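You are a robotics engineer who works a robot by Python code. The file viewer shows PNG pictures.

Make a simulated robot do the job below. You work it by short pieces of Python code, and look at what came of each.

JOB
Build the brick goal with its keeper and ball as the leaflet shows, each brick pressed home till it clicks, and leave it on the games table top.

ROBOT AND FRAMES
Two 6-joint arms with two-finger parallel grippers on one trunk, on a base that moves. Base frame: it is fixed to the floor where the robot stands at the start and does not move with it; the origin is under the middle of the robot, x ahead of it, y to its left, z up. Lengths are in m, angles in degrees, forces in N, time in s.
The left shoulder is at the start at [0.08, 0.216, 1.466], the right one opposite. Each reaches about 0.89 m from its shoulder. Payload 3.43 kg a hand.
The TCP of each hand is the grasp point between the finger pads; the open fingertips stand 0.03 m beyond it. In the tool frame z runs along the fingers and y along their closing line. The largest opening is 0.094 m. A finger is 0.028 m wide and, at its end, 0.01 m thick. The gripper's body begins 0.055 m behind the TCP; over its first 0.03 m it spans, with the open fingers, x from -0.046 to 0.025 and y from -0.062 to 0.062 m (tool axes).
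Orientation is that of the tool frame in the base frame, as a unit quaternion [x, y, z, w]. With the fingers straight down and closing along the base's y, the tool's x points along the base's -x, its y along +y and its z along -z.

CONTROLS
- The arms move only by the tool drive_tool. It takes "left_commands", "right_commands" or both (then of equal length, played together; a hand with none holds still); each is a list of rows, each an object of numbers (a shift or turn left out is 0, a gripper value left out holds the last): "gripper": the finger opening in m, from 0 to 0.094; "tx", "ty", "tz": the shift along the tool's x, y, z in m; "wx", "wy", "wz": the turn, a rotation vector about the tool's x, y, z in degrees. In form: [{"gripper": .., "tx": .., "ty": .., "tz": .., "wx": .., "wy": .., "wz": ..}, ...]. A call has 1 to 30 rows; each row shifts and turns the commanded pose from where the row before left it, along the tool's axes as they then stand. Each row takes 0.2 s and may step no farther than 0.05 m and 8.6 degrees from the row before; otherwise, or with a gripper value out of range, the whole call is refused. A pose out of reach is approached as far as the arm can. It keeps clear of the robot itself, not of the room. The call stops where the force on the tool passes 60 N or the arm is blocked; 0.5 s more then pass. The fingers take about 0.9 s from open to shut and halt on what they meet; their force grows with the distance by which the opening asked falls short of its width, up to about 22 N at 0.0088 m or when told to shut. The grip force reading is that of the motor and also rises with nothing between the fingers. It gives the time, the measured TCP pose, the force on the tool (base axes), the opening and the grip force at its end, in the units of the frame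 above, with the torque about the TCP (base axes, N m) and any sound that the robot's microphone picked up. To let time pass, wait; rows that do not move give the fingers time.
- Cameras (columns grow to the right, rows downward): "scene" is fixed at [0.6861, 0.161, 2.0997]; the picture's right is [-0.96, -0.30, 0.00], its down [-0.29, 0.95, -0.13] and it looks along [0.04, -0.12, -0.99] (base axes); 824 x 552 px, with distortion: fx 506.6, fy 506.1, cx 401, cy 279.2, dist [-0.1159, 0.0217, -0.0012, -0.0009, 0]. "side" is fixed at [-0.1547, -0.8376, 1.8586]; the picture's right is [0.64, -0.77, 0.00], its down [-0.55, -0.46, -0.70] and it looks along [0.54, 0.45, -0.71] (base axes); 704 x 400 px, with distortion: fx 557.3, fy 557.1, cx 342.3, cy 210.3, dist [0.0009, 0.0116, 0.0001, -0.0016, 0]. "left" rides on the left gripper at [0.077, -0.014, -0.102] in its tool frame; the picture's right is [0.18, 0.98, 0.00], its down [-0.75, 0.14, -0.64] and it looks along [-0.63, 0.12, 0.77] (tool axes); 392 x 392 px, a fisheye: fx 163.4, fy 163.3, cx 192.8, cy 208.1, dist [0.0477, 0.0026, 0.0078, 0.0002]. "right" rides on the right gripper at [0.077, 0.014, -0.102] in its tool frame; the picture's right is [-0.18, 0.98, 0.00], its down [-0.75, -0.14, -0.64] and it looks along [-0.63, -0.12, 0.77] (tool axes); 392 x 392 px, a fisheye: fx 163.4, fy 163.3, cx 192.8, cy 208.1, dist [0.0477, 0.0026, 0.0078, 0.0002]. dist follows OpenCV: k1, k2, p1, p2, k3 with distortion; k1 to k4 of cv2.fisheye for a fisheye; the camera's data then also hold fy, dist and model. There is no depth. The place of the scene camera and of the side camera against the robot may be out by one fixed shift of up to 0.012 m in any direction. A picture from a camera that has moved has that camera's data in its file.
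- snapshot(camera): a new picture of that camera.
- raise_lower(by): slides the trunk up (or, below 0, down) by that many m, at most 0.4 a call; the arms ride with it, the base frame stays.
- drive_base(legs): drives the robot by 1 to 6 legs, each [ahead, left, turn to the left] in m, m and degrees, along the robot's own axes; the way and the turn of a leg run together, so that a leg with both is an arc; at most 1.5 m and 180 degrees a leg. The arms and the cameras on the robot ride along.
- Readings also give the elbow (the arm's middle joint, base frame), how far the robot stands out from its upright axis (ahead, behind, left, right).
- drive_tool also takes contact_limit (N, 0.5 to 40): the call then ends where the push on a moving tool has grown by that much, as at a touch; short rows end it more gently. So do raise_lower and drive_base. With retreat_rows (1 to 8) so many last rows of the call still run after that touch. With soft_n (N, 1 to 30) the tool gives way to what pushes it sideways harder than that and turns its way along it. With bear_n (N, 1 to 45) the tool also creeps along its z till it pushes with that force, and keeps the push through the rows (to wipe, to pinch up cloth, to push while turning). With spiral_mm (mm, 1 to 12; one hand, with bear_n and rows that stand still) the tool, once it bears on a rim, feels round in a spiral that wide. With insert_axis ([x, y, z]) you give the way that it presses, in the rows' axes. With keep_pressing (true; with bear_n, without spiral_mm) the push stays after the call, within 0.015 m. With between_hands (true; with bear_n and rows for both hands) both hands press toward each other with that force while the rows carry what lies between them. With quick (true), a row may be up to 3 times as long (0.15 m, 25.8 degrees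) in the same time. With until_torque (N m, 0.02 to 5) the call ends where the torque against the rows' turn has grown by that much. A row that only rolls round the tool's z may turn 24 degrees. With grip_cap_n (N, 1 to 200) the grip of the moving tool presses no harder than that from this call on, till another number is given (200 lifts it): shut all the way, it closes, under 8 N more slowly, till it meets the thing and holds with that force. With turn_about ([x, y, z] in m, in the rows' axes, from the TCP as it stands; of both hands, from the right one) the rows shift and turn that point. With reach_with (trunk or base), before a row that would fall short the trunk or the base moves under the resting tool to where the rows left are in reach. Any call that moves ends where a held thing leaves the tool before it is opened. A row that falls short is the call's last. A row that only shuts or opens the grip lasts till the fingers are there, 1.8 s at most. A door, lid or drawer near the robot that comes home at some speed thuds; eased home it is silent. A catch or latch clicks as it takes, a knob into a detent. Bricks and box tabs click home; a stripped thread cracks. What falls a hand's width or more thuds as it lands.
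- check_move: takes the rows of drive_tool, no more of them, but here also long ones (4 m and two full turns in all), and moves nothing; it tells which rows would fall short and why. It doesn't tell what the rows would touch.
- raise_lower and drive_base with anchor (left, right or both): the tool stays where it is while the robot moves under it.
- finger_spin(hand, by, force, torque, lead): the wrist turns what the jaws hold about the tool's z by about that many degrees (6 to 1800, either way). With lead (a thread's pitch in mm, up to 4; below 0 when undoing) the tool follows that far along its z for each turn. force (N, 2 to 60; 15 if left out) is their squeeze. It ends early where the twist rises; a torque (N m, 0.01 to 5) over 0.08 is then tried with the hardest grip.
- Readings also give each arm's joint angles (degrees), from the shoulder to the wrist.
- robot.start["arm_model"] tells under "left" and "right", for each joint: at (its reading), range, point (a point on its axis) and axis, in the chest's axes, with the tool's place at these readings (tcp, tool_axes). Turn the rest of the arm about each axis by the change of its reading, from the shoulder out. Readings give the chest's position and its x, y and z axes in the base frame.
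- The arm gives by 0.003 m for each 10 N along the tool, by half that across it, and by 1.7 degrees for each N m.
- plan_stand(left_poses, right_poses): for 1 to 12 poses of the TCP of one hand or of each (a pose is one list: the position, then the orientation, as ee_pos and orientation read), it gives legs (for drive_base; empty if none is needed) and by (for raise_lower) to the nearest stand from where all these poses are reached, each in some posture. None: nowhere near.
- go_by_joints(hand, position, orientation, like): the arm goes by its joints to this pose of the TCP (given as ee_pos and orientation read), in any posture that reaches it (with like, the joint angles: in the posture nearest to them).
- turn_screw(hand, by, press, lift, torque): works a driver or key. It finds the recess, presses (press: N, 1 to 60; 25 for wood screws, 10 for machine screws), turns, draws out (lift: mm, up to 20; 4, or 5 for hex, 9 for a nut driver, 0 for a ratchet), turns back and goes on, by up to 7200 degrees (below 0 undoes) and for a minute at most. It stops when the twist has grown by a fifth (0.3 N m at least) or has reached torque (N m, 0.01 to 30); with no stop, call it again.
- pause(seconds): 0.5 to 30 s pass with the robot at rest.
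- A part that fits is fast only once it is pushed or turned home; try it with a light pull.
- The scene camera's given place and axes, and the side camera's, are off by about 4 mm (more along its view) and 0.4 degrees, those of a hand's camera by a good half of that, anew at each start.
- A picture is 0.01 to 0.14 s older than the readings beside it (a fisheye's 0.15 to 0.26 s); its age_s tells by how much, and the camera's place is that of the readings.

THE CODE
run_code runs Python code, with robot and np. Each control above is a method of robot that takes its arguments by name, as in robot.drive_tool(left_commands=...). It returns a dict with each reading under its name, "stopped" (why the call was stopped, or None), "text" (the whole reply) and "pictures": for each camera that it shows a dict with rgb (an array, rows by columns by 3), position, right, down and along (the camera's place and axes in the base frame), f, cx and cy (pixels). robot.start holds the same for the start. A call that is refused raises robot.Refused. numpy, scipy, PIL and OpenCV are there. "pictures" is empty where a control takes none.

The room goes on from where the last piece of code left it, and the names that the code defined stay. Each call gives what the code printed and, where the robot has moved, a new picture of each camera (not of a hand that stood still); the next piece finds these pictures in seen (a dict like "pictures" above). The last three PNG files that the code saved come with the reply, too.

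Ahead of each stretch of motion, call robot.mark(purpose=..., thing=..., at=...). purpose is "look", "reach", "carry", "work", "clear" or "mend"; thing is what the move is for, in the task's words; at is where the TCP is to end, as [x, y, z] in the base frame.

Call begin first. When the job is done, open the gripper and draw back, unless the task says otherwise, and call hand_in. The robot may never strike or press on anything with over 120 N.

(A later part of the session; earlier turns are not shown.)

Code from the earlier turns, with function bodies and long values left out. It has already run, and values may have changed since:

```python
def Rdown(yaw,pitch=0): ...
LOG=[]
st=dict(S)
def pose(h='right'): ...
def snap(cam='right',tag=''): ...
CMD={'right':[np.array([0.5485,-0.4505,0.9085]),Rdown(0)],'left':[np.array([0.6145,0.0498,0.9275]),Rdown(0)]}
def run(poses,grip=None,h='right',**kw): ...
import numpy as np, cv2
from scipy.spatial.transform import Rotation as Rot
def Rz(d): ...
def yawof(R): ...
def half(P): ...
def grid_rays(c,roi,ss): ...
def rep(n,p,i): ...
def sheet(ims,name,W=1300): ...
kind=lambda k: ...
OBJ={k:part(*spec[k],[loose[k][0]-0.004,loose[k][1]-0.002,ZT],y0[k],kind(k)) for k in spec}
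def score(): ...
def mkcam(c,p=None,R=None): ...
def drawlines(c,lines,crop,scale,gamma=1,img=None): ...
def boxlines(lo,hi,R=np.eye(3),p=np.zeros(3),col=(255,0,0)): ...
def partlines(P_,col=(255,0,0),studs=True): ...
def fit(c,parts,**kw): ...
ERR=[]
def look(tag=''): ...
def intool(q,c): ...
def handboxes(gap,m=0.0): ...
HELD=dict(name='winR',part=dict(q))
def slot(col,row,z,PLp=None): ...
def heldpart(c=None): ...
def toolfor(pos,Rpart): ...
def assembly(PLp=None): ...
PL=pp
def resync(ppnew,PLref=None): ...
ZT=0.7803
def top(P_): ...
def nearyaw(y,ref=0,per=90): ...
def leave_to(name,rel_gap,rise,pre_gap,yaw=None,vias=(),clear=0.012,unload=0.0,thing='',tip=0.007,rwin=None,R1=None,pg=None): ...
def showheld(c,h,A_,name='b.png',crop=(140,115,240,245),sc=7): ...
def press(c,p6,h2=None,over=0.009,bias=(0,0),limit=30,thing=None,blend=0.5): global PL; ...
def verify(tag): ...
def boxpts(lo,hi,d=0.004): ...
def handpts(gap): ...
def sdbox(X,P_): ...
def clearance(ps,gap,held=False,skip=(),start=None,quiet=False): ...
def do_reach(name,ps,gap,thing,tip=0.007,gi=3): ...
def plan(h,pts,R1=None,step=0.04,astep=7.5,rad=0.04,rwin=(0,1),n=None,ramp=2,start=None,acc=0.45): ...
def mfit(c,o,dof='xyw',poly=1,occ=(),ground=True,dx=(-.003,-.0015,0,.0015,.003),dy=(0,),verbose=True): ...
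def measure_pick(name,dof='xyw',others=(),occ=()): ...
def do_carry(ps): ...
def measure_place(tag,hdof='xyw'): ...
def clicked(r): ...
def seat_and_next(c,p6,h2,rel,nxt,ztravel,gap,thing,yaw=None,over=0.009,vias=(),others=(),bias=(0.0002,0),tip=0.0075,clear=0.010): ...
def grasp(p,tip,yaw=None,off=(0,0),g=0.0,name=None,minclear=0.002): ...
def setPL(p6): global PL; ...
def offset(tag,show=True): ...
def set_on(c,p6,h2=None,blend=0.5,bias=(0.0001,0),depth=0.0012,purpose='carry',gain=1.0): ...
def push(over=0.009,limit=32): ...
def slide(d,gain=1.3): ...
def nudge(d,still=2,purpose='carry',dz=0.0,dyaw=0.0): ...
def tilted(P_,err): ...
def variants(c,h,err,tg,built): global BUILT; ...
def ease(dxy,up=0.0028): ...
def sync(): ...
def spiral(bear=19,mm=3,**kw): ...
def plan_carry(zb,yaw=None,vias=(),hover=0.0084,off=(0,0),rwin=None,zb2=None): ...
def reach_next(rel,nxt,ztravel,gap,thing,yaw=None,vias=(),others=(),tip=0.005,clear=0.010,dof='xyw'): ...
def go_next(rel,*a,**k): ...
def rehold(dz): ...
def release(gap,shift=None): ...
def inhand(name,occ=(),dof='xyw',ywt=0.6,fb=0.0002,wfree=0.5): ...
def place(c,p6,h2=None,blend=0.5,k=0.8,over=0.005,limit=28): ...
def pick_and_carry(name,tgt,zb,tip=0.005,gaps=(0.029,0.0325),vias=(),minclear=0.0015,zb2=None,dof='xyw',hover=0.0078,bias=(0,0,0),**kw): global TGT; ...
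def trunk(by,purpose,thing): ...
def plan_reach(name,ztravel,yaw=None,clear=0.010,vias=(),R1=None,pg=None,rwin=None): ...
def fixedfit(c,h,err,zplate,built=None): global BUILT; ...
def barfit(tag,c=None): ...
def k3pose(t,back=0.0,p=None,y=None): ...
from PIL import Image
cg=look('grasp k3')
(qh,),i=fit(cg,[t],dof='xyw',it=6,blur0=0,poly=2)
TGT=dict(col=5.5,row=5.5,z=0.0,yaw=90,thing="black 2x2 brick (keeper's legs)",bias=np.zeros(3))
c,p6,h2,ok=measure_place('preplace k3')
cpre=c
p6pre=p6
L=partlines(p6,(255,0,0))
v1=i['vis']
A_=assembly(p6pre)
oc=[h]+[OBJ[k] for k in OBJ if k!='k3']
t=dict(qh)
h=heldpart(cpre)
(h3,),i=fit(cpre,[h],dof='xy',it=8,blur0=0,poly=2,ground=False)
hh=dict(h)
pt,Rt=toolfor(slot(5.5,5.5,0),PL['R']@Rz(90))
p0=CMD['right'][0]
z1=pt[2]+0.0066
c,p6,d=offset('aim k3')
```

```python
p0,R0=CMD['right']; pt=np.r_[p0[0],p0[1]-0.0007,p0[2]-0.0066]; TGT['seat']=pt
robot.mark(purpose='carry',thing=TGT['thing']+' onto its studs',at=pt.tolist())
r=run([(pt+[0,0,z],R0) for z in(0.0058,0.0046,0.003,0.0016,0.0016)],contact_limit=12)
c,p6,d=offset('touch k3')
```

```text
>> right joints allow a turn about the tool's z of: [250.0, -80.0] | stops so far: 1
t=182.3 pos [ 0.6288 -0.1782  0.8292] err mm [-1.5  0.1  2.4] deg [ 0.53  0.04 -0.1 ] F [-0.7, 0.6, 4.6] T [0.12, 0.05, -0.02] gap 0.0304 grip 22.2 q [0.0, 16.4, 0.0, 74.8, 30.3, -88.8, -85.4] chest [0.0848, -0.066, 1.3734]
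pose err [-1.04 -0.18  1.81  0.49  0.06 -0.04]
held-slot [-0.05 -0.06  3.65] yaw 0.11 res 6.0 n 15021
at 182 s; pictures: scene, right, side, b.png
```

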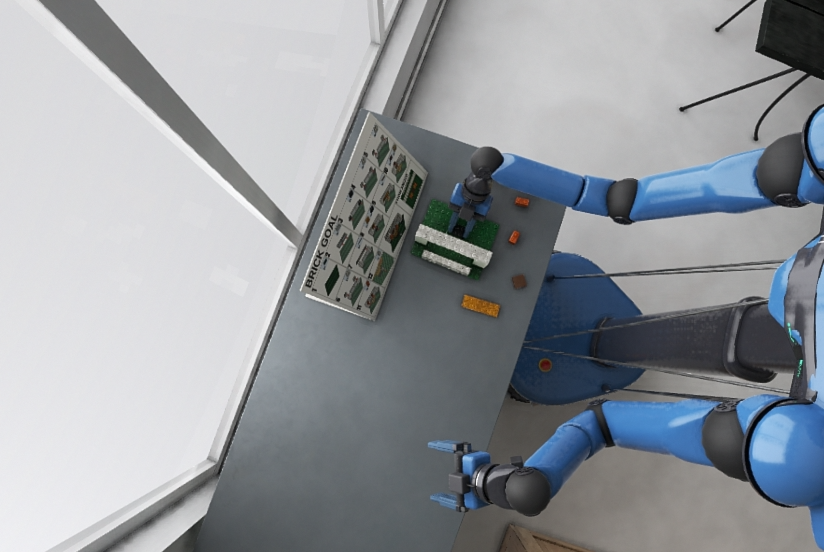

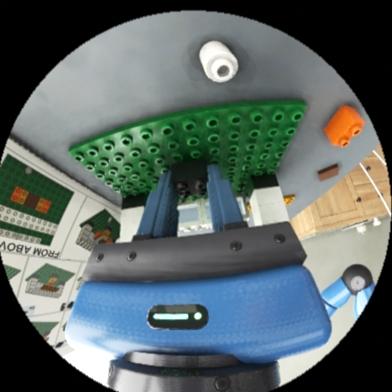

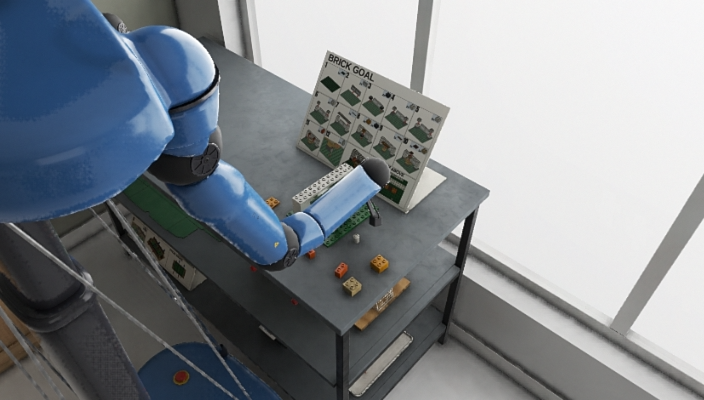

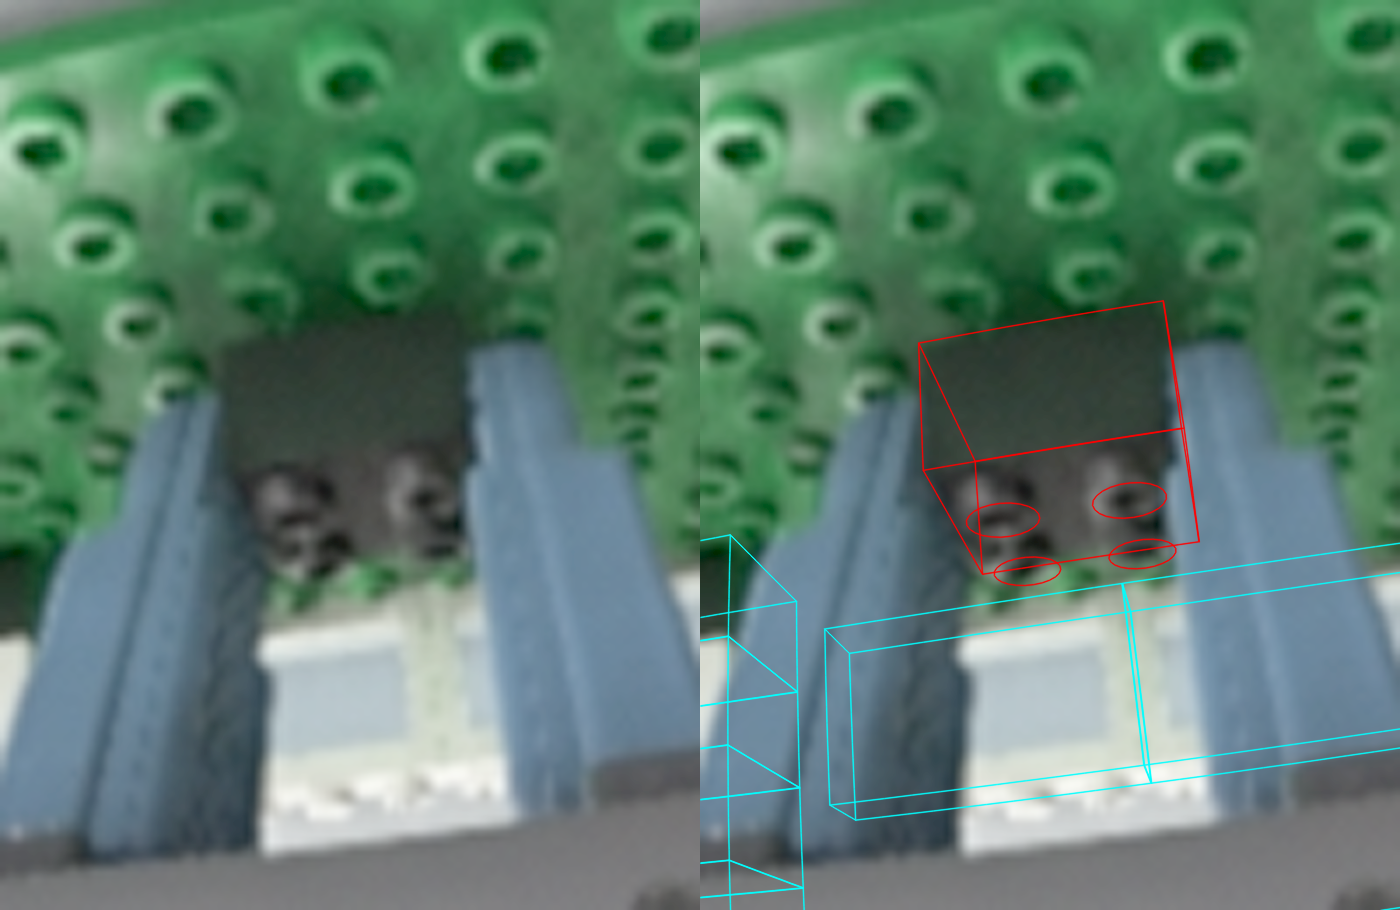

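```python
r=push(over=0.0055,limit=20)
print('click',TGT['click'])
c,p6,d=offset('pressed k3')
h=heldpart(c); (h3,),i=fit(c,[h],dof='xyuv',it=8,blur0=0.5,poly=2,ground=False); rep('held',h3,i); print(((h3['p']-h['p'])*1000).round(2))
```

```text
>> right joints allow a turn about the tool's z of: [250.0, -80.0] | stops so far: 1
t=183.2 pos [ 0.6287 -0.1785  0.8289] err mm [-1.6 -0.2  9.2] deg [ 0.78 -0.23 -0.09] F [-1.0, 0.1, 20.0] T [0.3, 0.05, 0.04] gap 0.0305 grip 21.6 q [0.3, 16.6, 0.0, 74.1, 30.7, -88.4, -86.0] chest [0.0821, -0.0651, 1.3725]
click False
pose err [-1.24 -0.83  8.01  0.78 -0.22 -0.02]
held-slot [-1.86 -1.58 -0.73] yaw -0.27 res 8.6 n 14521
held p [ 632.36 -163.18  779.79] yaw 85.15 tilt [-0.52  0.95] res 2.55 sd [0.22 0.34 0.53 0.49] last 0.04
[ 0.55 -0.42  0.  ]
at 183 s; pictures: scene, side, b.png
```

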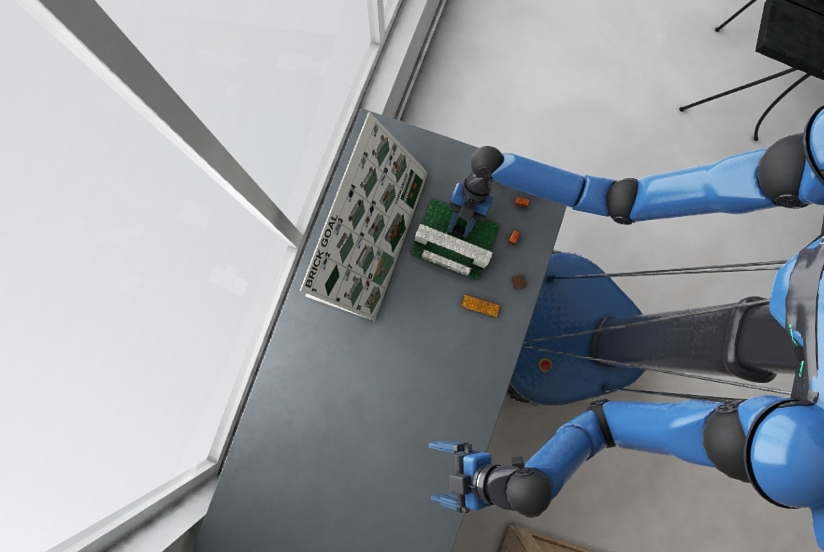

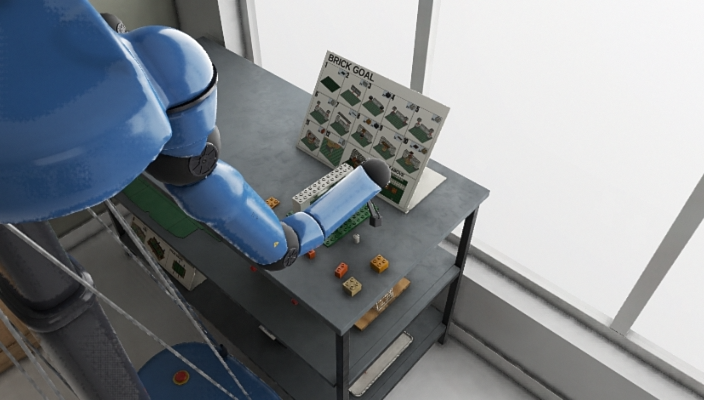

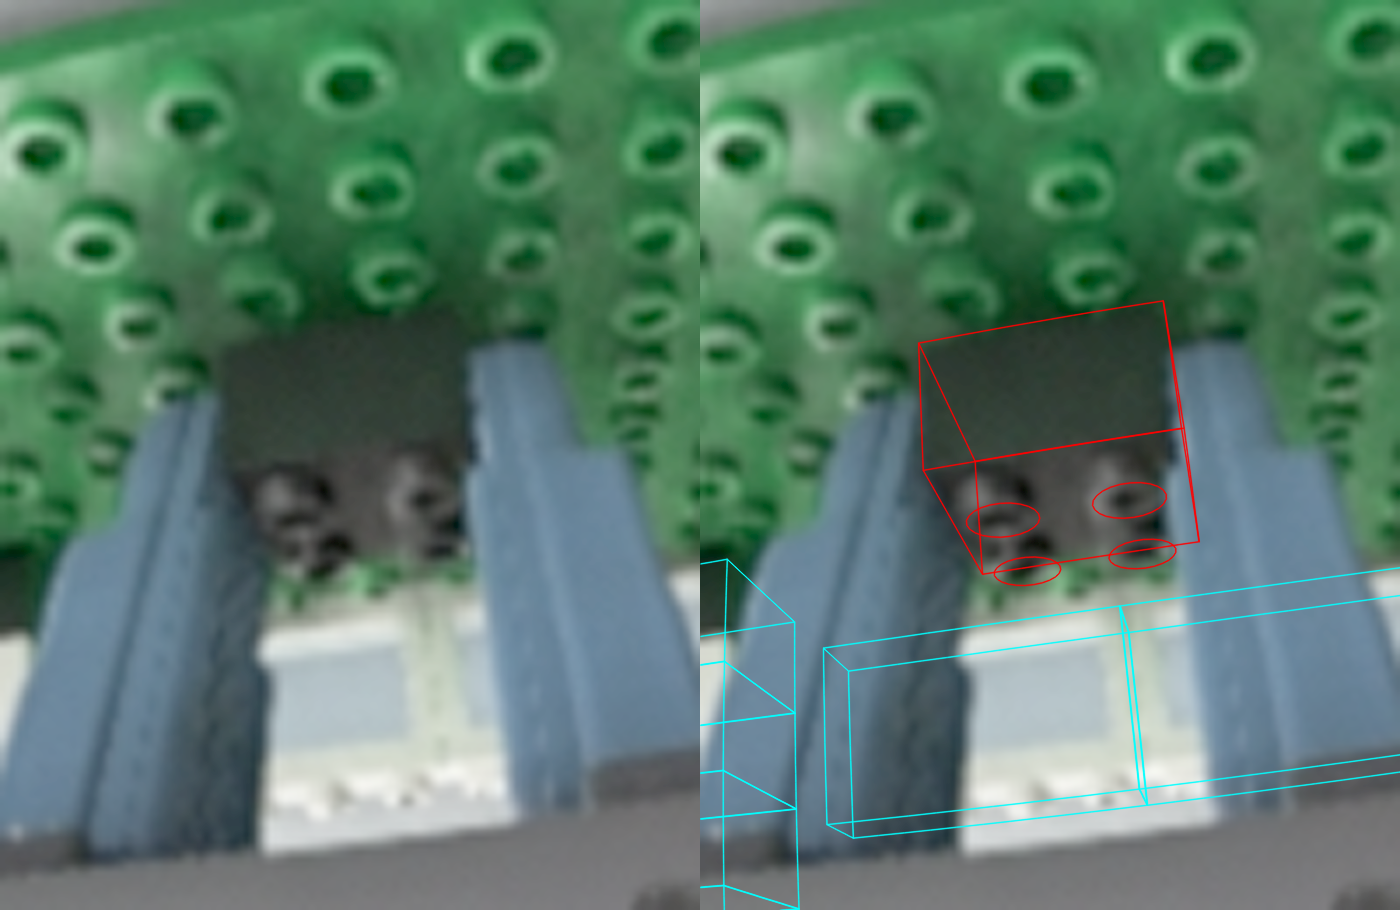

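```python
L_=LOG[-1]; print(L_['tag'])
def platefit(c,init=None):
    h=heldpart(c); A_=assembly(init); oc=[h]+[OBJ[k] for k in OBJ if k!=HELD['name']]
    (pp,),i=fit(c,A_[:1],occ=oc+A_[1:],dof='xyzw',poly=1,it=8,ss=2,blur0=2)
    (p6,),i=fit(c,[pp],occ=oc+assembly(pp)[1:],dof='xyzuvw',poly=2,it=8,ss=2,blur0=0,prior=dict(u=.4,v=.4))
    d=h['p']-slot(TGT['col'],TGT['row'],TGT['z'],p6)
    ray=h['p']+[0,0,0.008]-c['position']; ray/=np.linalg.norm(ray)
    print('held-slot',(d*1000).round(2),'res',round(i['mean'],2),'tilt',Rot.from_matrix(p6['R']@Rz(-yawof(p6['R']))).as_rotvec(degrees=True).round(2),'| if z=4.4:',((d+ray*(0.0044-d[2])/ray[2])*1000).round(2),'if z=3.1:',((d+ray*(0.0031-d[2])/ray[2])*1000).round(2))
    return p6,d
c2_=mkcam(L_,L_['cmd'][0]+[0,0,0.0075],Rot.from_rotvec([0.6,-0.2,0],degrees=True).as_matrix()@L_['cmd'][1]); p6b,d=platefit(c2_)
L2=LOG[-2]; print(L2['tag']); c3_=mkcam(L2,L2['cmd'][0]+[0,0,0.0015],Rot.from_rotvec([0.3,0,0],degrees=True).as_matrix()@L2['cmd'][1]); p6c,d=platefit(c3_)
h=heldpart(c2_)
for pol in(1,2):
    (h3,),i=fit(c2_,[h],dof='xy',it=8,blur0=0.5,poly=pol,ground=False); print(((h3['p']-h['p'])*1000).round(2),i['rms'])
Image.fromarray(drawlines(c2_,partlines(p6b,(255,0,0))+partlines(h,(255,255,0)),(120,100,260,210),11,.55)).save('a.png')
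```

```text
pressed k3
held-slot [ 0.05 -0.03  3.47] res 5.86 tilt [-0.18 -0.27 -0.  ] | if z=4.4: [-0.25 -1.56  4.4 ] if z=3.1: [0.17 0.58 3.1 ]
touch k3
held-slot [-0.05 -0.08  3.66] res 6.03 tilt [-0.22 -0.14 -0.  ] | if z=4.4: [-0.29 -1.29  4.4 ] if z=3.1: [0.13 0.83 3.1 ]
[0.31 0.06 0.  ] 4.934088873375076
[0.38 0.01 0.  ] 4.806309058673194
at 183 s; pictures: a.png
```

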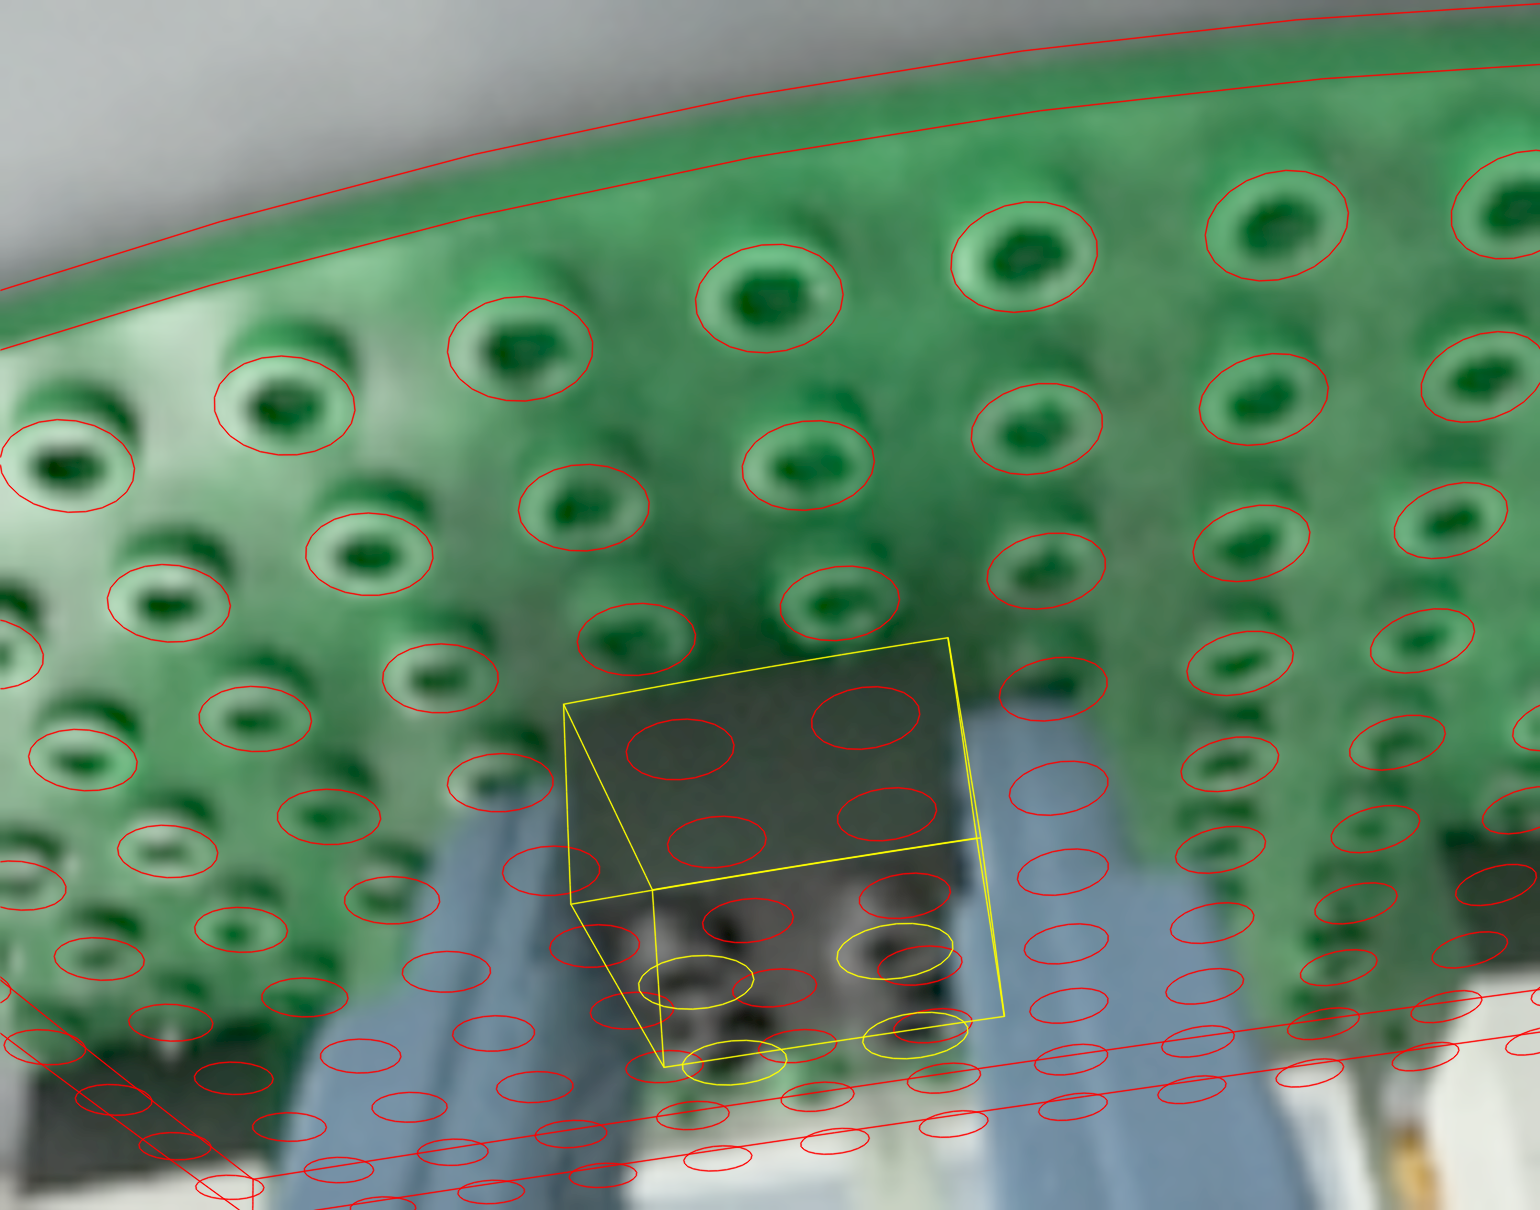

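```python
p0,R0=CMD['right']; f=PL['R']@[0,1,0]; old=TGT['seat'].copy()
pt=old+f*0.0013+[0.0,0,-0.0007]; TGT['seat']=pt
HELD['p']=HELD['p']+R0.T@(np.array([-0.0002,-0.00125,0.00075]))
robot.mark(purpose='mend',thing=TGT['thing']+' onto its studs',at=pt.tolist())
ps=[(old+[0,0,0.001],R0),(old+[0,0,0.0052],R0),(pt+[0,0,0.0062],R0),(pt+[0,0,0.006],R0),(pt+[0,0,0.0058],R0)]
run(ps)
c=look('re-aim k3'); p6,d=platefit(c)
```

```text
>> right joints allow a turn about the tool's z of: [250.0, -80.0] | stops so far: 1
t=184.5 pos [ 0.63   -0.1785  0.8318] err mm [-0.4 -1.5  1.5] deg [ 0.2   0.07 -0.18] F [0.4, 0.5, 0.0] T [-0.02, 0.0, -0.01] gap 0.0304 grip 22.1 q [-0.2, 16.4, 0.0, 75.4, 30.0, -89.2, -85.0] chest [0.0862, -0.0651, 1.3727]
pose err [-0.1  -0.68  0.91  0.23  0.03 -0.17]
held-slot [ 0.3  -0.78  6.38] res 5.96 tilt [-0.28 -0.21 -0.  ] | if z=4.4: [0.92 2.41 4.4 ] if z=3.1: [1.33 4.5  3.1 ]
at 185 s; pictures: scene, side
```

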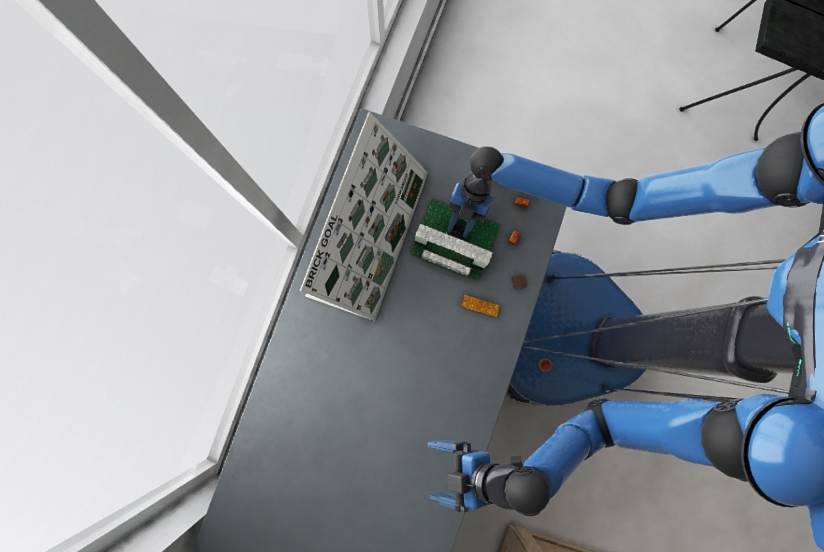

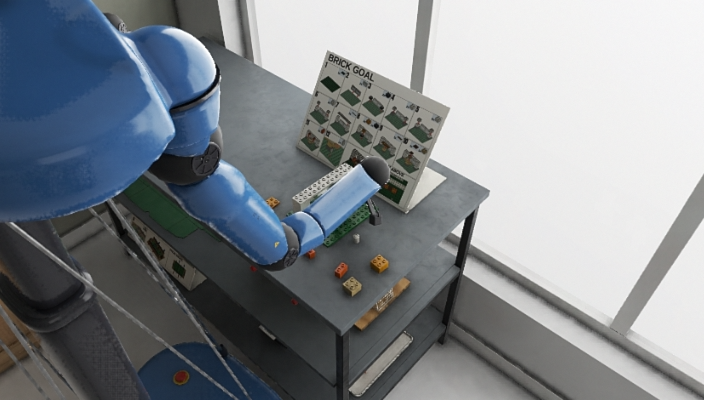

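```python
p0,R0=CMD['right']; pt=np.r_[p0[0]-0.00015,p0[1]+0.0007,p0[2]-0.0062]; TGT['seat']=pt
robot.mark(purpose='work',thing='press the '+TGT['thing']+' home',at=pt.tolist())
r=run([(pt+[0,0,z],R0) for z in(0.0058,0.005,0.0038,0.002,-0.0005,-0.003,-0.005,-0.005)],contact_limit=24); TGT['click']=clicked(r); print('click',TGT['click'])
L_=snap('right','pressed k3'); p_,R_=pose(); c=mkcam(L_,np.r_[pt[:2],p_[2]-0.0005],Rot.from_rotvec([0.5,-0.2,0],degrees=True).as_matrix()@R0); p6,d=platefit(c)
h=heldpart(c); t=dict(h); t['p']=slot(5.5,5.5,0,p6); t['R']=p6['R']@Rz(90); showheld(c,t,assembly(p6)[1:])
```

```text
>> right joints allow a turn about the tool's z of: [250.0, -80.0] | stops so far: 1
t=186.3 pos [ 0.629  -0.1765  0.8249] err mm [-1.2 -0.2  5.8] deg [ 0.35 -0.09 -0.22] F [-2.8, 1.0, 12.8] T [0.05, 0.06, -0.08] gap 0.0304 grip 21.6 q [-0.2, 16.5, 0.0, 73.7, 30.3, -87.8, -85.7] chest [0.0829, -0.0657, 1.3731]
click False
held-slot [-0.27  0.29  0.04] res 6.25 tilt [ 0.07 -0.23  0.  ] | if z=4.4: [-1.68 -6.88  4.4 ] if z=3.1: [-1.26 -4.74  3.1 ]
at 186 s; pictures: scene, right, side, b.png
```

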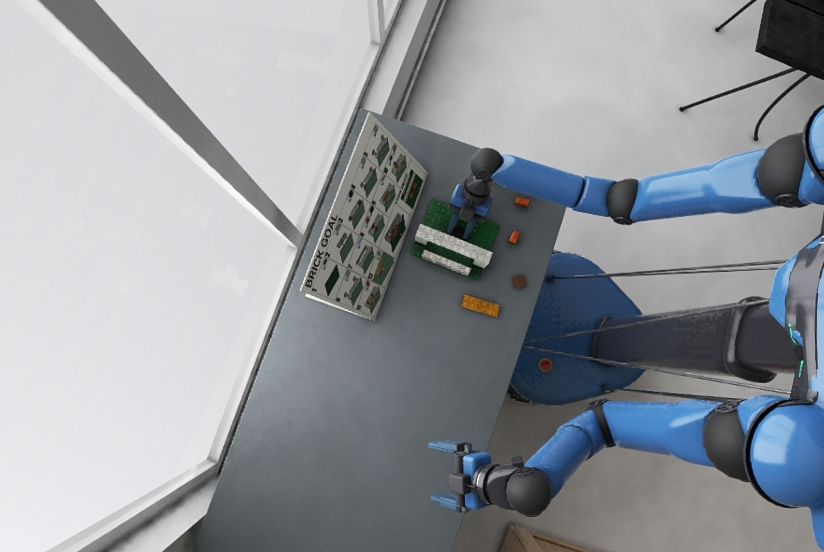

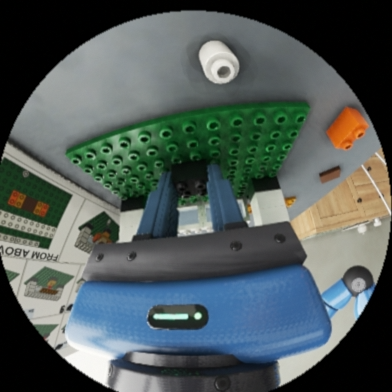

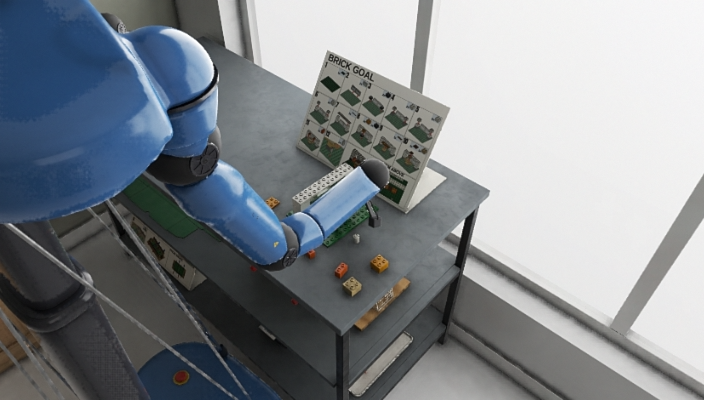

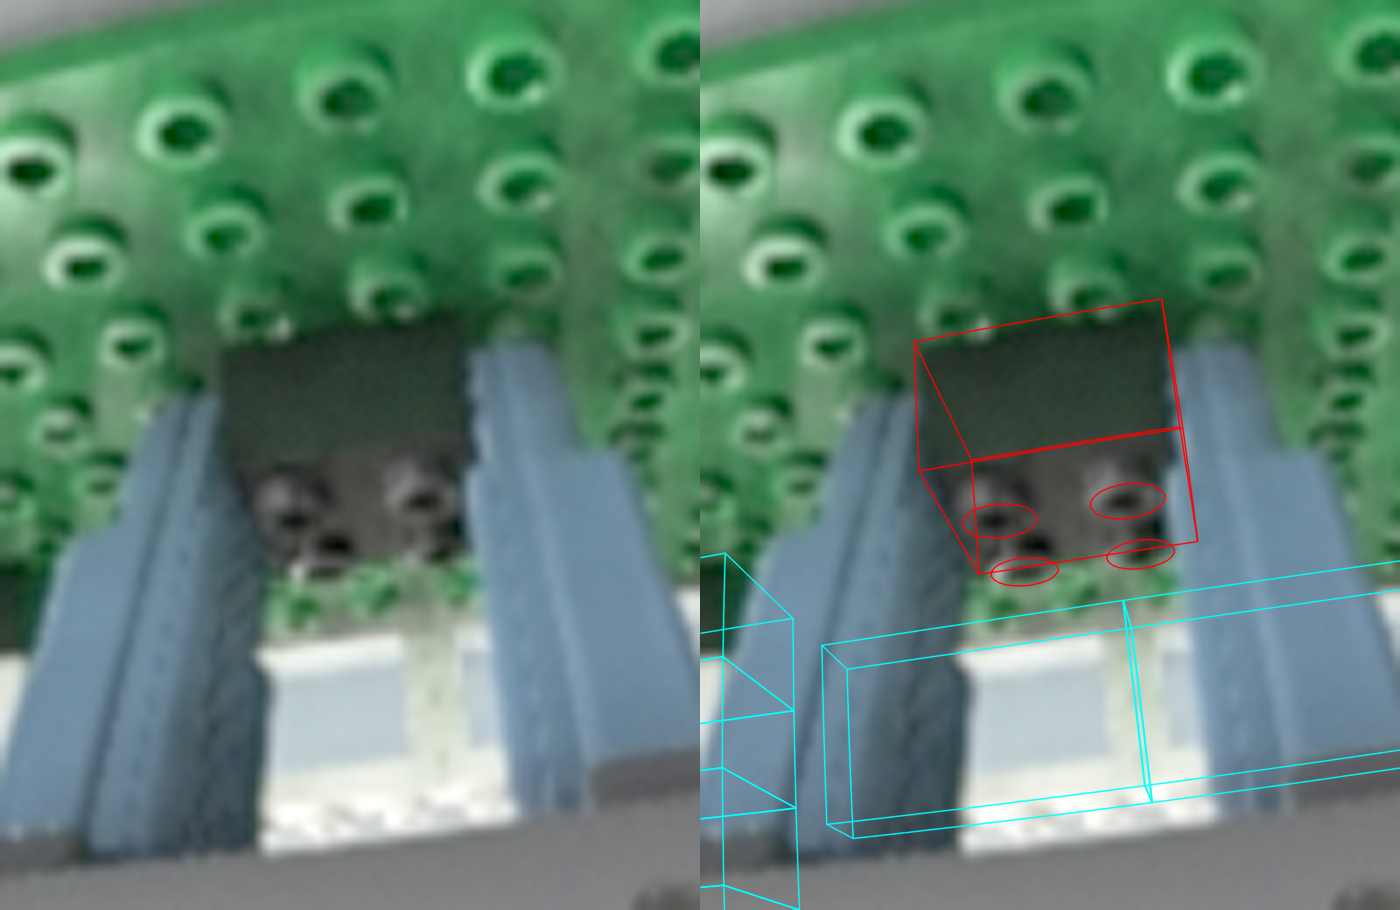

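```python
print(r['text'])
for pol in(1,2):
    (h3,),i=fit(c,[h],dof='xyuv',it=8,blur0=0.5,poly=pol,ground=False); rep('held',h3,i); print(((h3['p']-h['p'])*1000).round(2))
print(Rot.from_matrix(h['R']@Rz(-yawof(h['R']))).as_rotvec(degrees=True))
a=[l for l in LOG if l['tag']=='re-aim k3'][-1]
Image.fromarray(np.hstack([drawlines(a,[],(160,145,220,210),12,.5),drawlines(c,[],(160,145,220,210),12,.5)])).save('a.png')
```

```text
time: 186.3
left_ee_pos: [0.5274, 0.3765, 1.0728]
left_orientation: [-0.163, 0.931, 0.059, 0.32]
left_contact_force: [-0.3, -0.3, 0.4]
left_torque: [-0.04, -0.01, 0.02]
left_finger_gap: 0.0943
left_gripper_force: 0.0
left_joint angles: [36.3, 5.6, 0.0, 134.0, 10.0, -102.6, -11.0]
left_elbow: [0.2221, 0.1937, 1.0156]
right_ee_pos: [0.629, -0.1765, 0.8249]
right_orientation: [-0.654, 0.71, 0.177, 0.193]
right_contact_force: [-2.8, 1.0, 12.8]
right_torque: [0.05, 0.06, -0.08]
right_finger_gap: 0.0304
right_gripper_force: 21.6
right_joint angles: [-0.2, 16.5, 0.0, 73.7, 30.3, -87.8, -85.7]
right_elbow: [0.3041, -0.2805, 1.0349]
right joints allow a turn about the tool's z of: [250.0, -80.0]
trunk travel left (down, up): [-0.706, 0.134]
robot x, y, heading: [0.0827, -0.0654, -0.1]
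stands out: [0.591, 0.378, 0.505, 0.371]
chest position: [0.0829, -0.0657, 1.3731]
chest axes: [[1.0, -0.001, 0.0015], [0.001, 1.0, -0.0003], [-0.0015, 0.0003, 1.0]]
stops so far: 1
held p [ 631.61 -161.28  785.35] yaw 85.16 tilt [0.58 0.14] res 2.79 sd [0.16 0.26 0.45 0.37] last 0.03
[-0.09  0.39  0.  ]
held p [ 631.86 -161.04  785.35] yaw 85.16 tilt [-0.1  -0.23] res 2.59 sd [0.16 0.29 0.49 0.37] last 0.1
[0.15 0.64 0.  ]
[ 0.5    -0.2    -0.0007]
at 186 s; pictures: a.png
```

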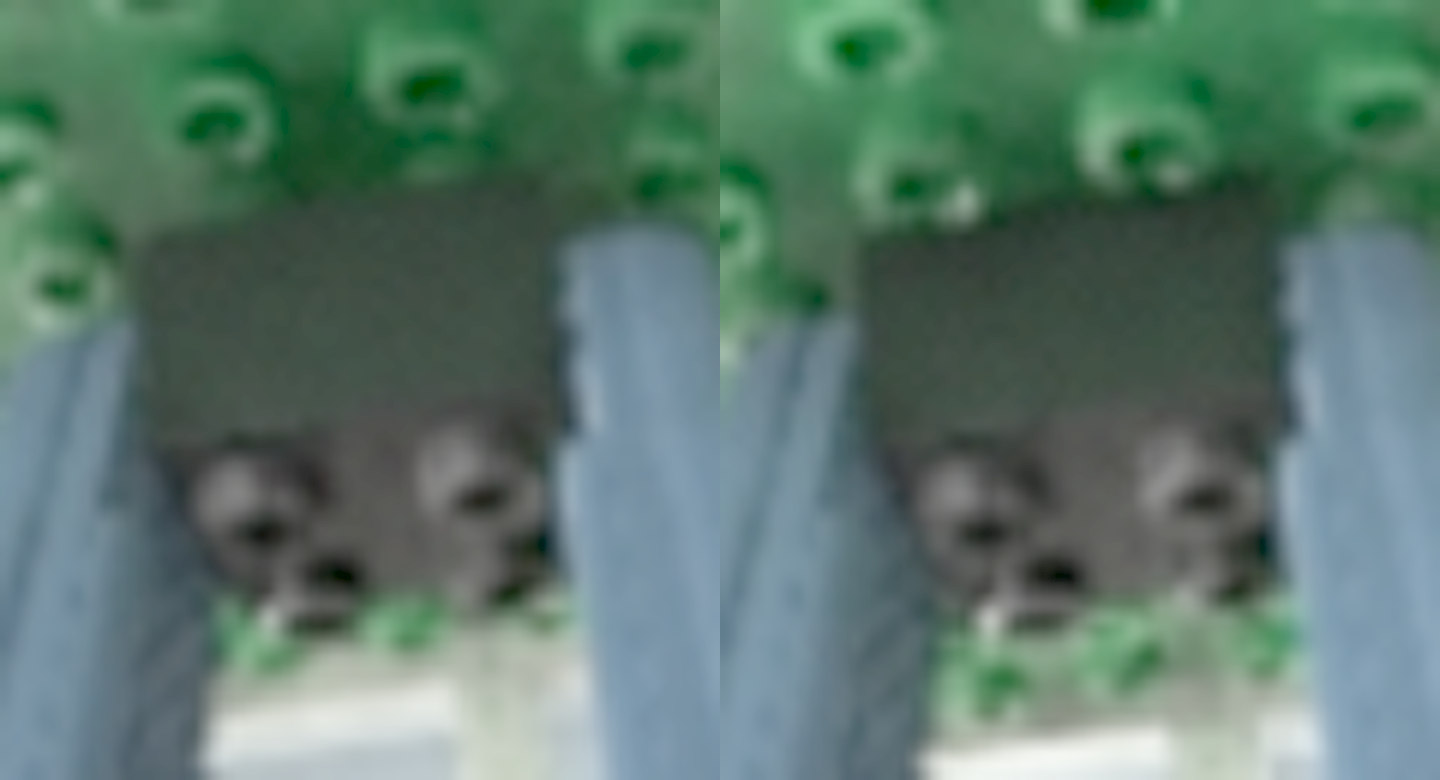

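```python
r=push(over=0.008,limit=12); print('click',TGT['click'])
L_=snap('right','pressed k3'); p_,R_=pose(); c=mkcam(L_,np.r_[pt[:2],p_[2]-0.0005],Rot.from_rotvec([0.5,-0.2,0],degrees=True).as_matrix()@R0); p6,d=platefit(c)
h=heldpart(c); t=dict(h); t['p']=slot(5.5,5.5,0,p6); t['R']=p6['R']@Rz(90); showheld(c,t,assembly(p6)[1:])
```

```text
>> right joints allow a turn about the tool's z of: [250.0, -80.0] | stops so far: 1
t=186.9 pos [ 0.629  -0.1765  0.8248] err mm [-1.2 -0.2  8.7] deg [ 0.35 -0.09 -0.22] F [-4.0, -0.1, 18.3] T [0.08, 0.19, 0.04] gap 0.0304 grip 22.1 q [-0.1, 16.6, 0.0, 73.5, 30.4, -87.7, -85.8] chest [0.0825, -0.0651, 1.373]
click False
held-slot [-0.26  0.3   0.02] res 5.52 tilt [ 0.07 -0.22  0.  ] | if z=4.4: [-1.68 -6.9   4.4 ] if z=3.1: [-1.26 -4.76  3.1 ]
at 187 s; pictures: scene, side, b.png
```

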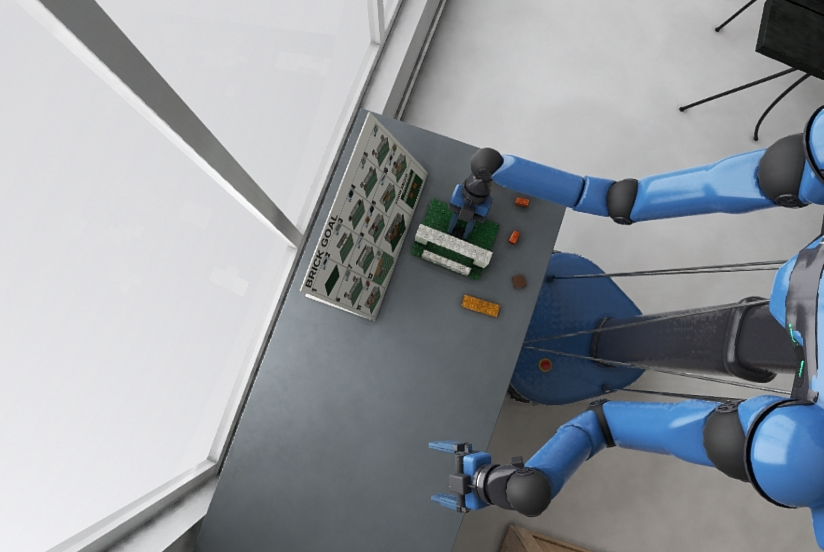

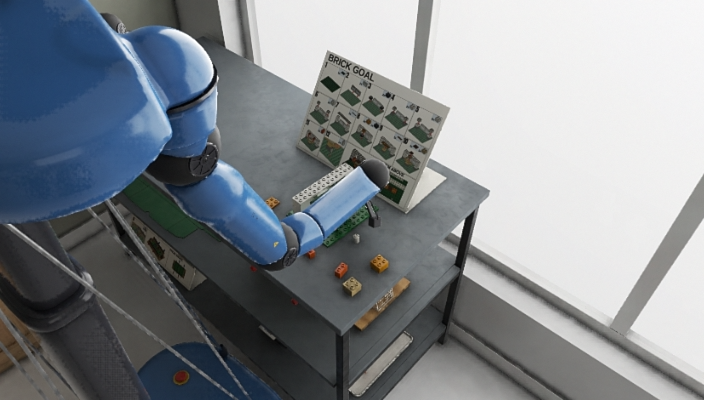

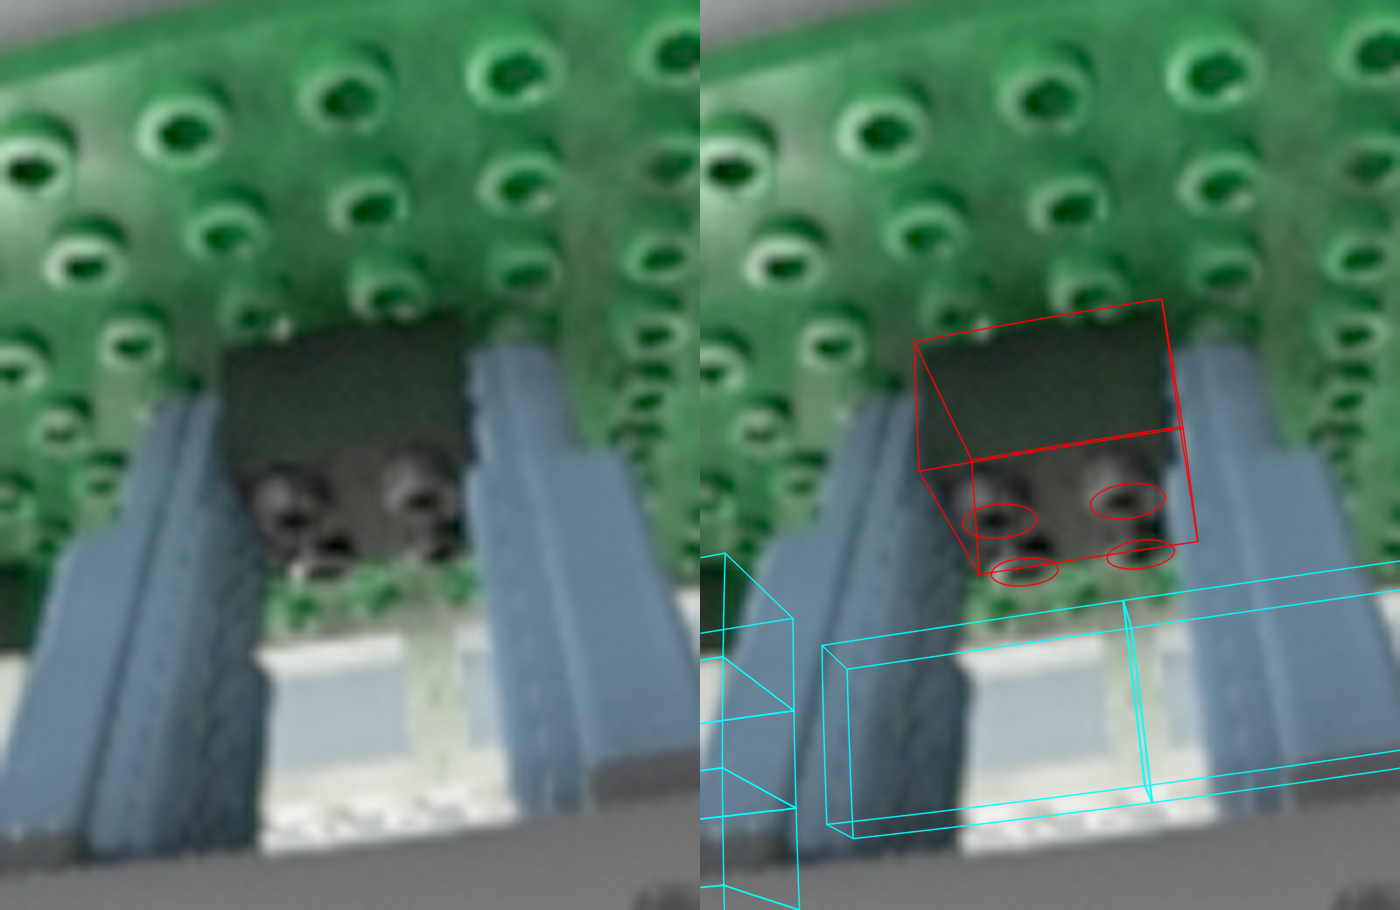

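```python
p0,R0=CMD['right']; ax=PL['R']@[1,0,0]; piv=p0+R0@HELD['p']
def rock(a,dz=0):
    Q=Rot.from_rotvec(ax*np.radians(a)).as_matrix(); return (piv+Q@(p0-piv)+[0,0,dz],Q@R0)
robot.mark(purpose='work',thing='press the '+TGT['thing']+' home',at=TGT['seat'].tolist())
r=run([rock(-0.4),rock(-0.8),rock(-0.8),rock(-0.8)]); TGT['click']=clicked(r); print('click',TGT['click'])
L_=snap('right','pressed k3'); p_,R_=pose(); c=mkcam(L_,np.r_[pt[:2],p_[2]-0.0005],Rot.from_rotvec([0.5,-0.2,0],degrees=True).as_matrix()@R0); p6,d=platefit(c)
h=heldpart(c); t=dict(h); t['p']=slot(5.5,5.5,0,p6); t['R']=p6['R']@Rz(90); showheld(c,t,assembly(p6)[1:]); print(st['right_mean force'])
```

```text
>> right joints allow a turn about the tool's z of: [250.0, -80.0] | heard: click | stops so far: 1
t=187.8 pos [ 0.629  -0.1761  0.8248] err mm [-1.3 -0.3  8.5] deg [ 0.58 -0.08 -0.12] F [-3.5, 0.5, 17.3] T [0.15, 0.13, -0.05] gap 0.0304 grip 22.1 q [-0.5, 16.6, 0.0, 73.8, 29.6, -87.8, -85.4] chest [0.0827, -0.0652, 1.3729]
click True
held-slot [-0.25  0.28 -0.13] res 6.2 tilt [ 0.68 -0.21  0.  ] | if z=4.4: [-1.72 -7.18  4.4 ] if z=3.1: [-1.3  -5.04  3.1 ]
[-3.17, 0.62, 17.68]
at 188 s; pictures: scene, side, b.png
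```

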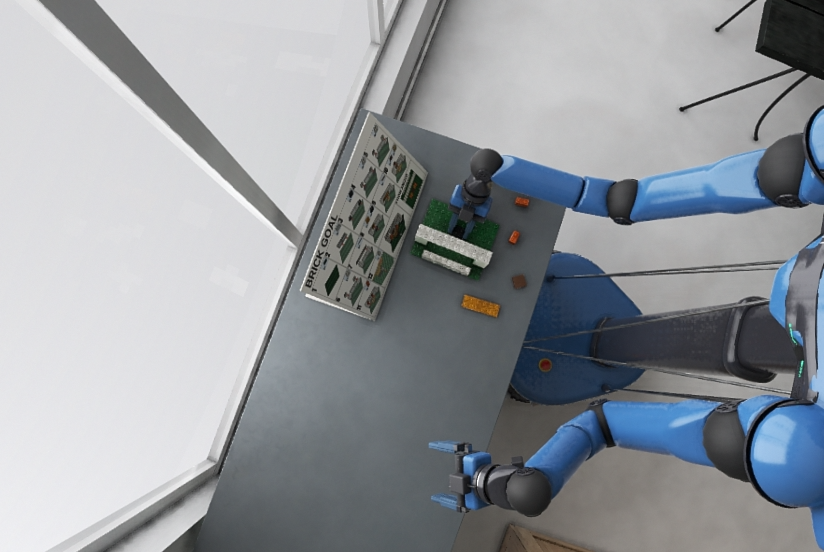

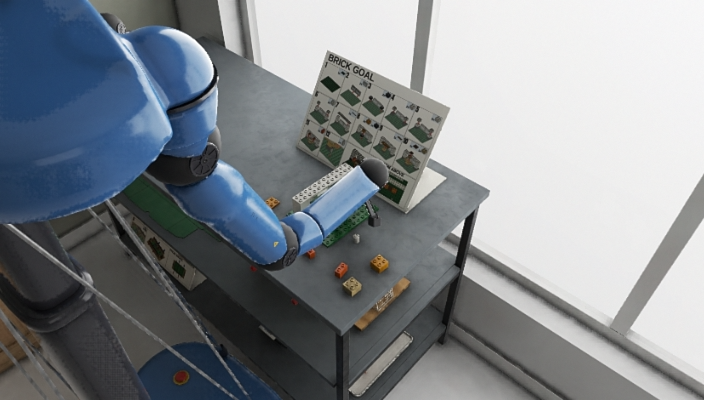

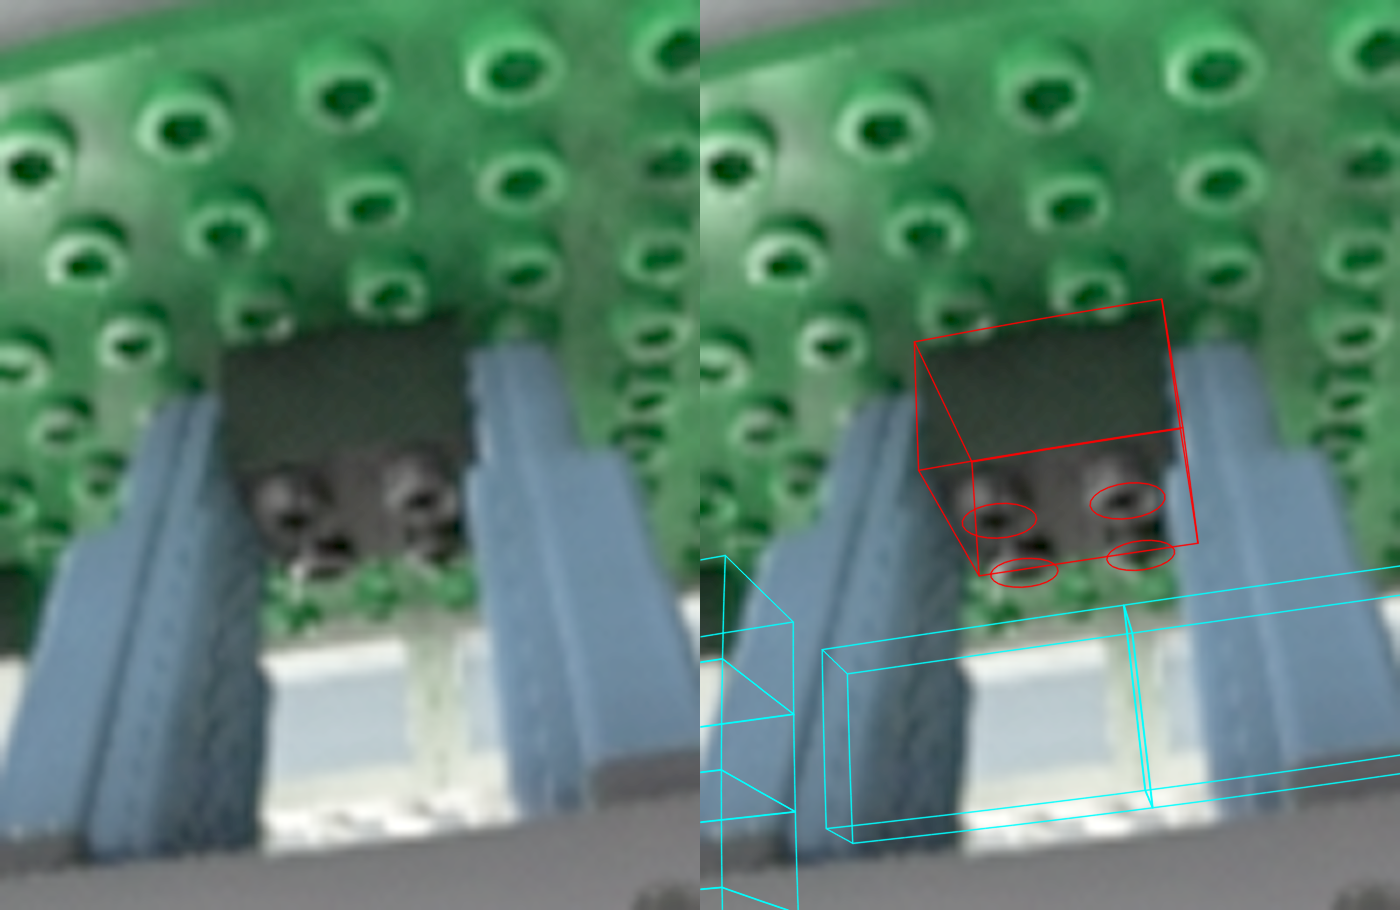

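```python
TGT['loaded']=True; TGT['seat'][2]+=0.0003
release(0.044)
PL['p'][2]=ZT
p0,R0=CMD['right']; o=OBJ['org']; o['R']=Rz(82.8)
pg=np.r_[o['p'][:2],ZT+top(o)+0.010+0.03]
pts=[p0+[-0.001,-0.016,0.03],np.array([0.60,-0.27,0.862]),pg+[0.002,0.005,0.012],pg]
ps=plan('right',pts,Rdown(82.8),rad=0.025,step=0.034,acc=0.38,rwin=(0.12,0.9)); ps=ps+[ps[-1]]; print(len(ps))
assert clearance(ps,0.044)>0.003
do_reach('org',ps,0.046,'yellow-orange 2x2 brick (keeper\'s body)',tip=0.005,gi=5)
c,p,ok=measure_pick('org',others=('tan','g2')); print(ok)
```

```text
>> right joints allow a turn about the tool's z of: [250.0, -80.0] | stops so far: 1
t=188.7 pos [ 0.6286 -0.1771  0.8231] err mm [-1.7 -1.3 -1. ] deg [ 0.    0.22 -0.22] F [-0.7, 0.4, 0.4] T [-0.02, -0.03, 0.01] gap 0.0438 grip 0.2 q [-0.6, 16.3, 0.0, 74.4, 29.2, -88.2, -85.0] chest [0.0847, -0.0646, 1.3735]
10
clear mm: [('plate', 0.8), ('b_k3', 4.8), ('org', 11.7), ('ball', 22.6), ('b_k2', 36.8), ('b_w6', 36.8)]
Traceback (most recent call last):
  File "code93", line 8, in <module>
    assert clearance(ps,0.044)>0.003
           ^^^^^^^^^^^^^^^^^^^^^^^^^
AssertionError
at 189 s; pictures: scene, right, side
```

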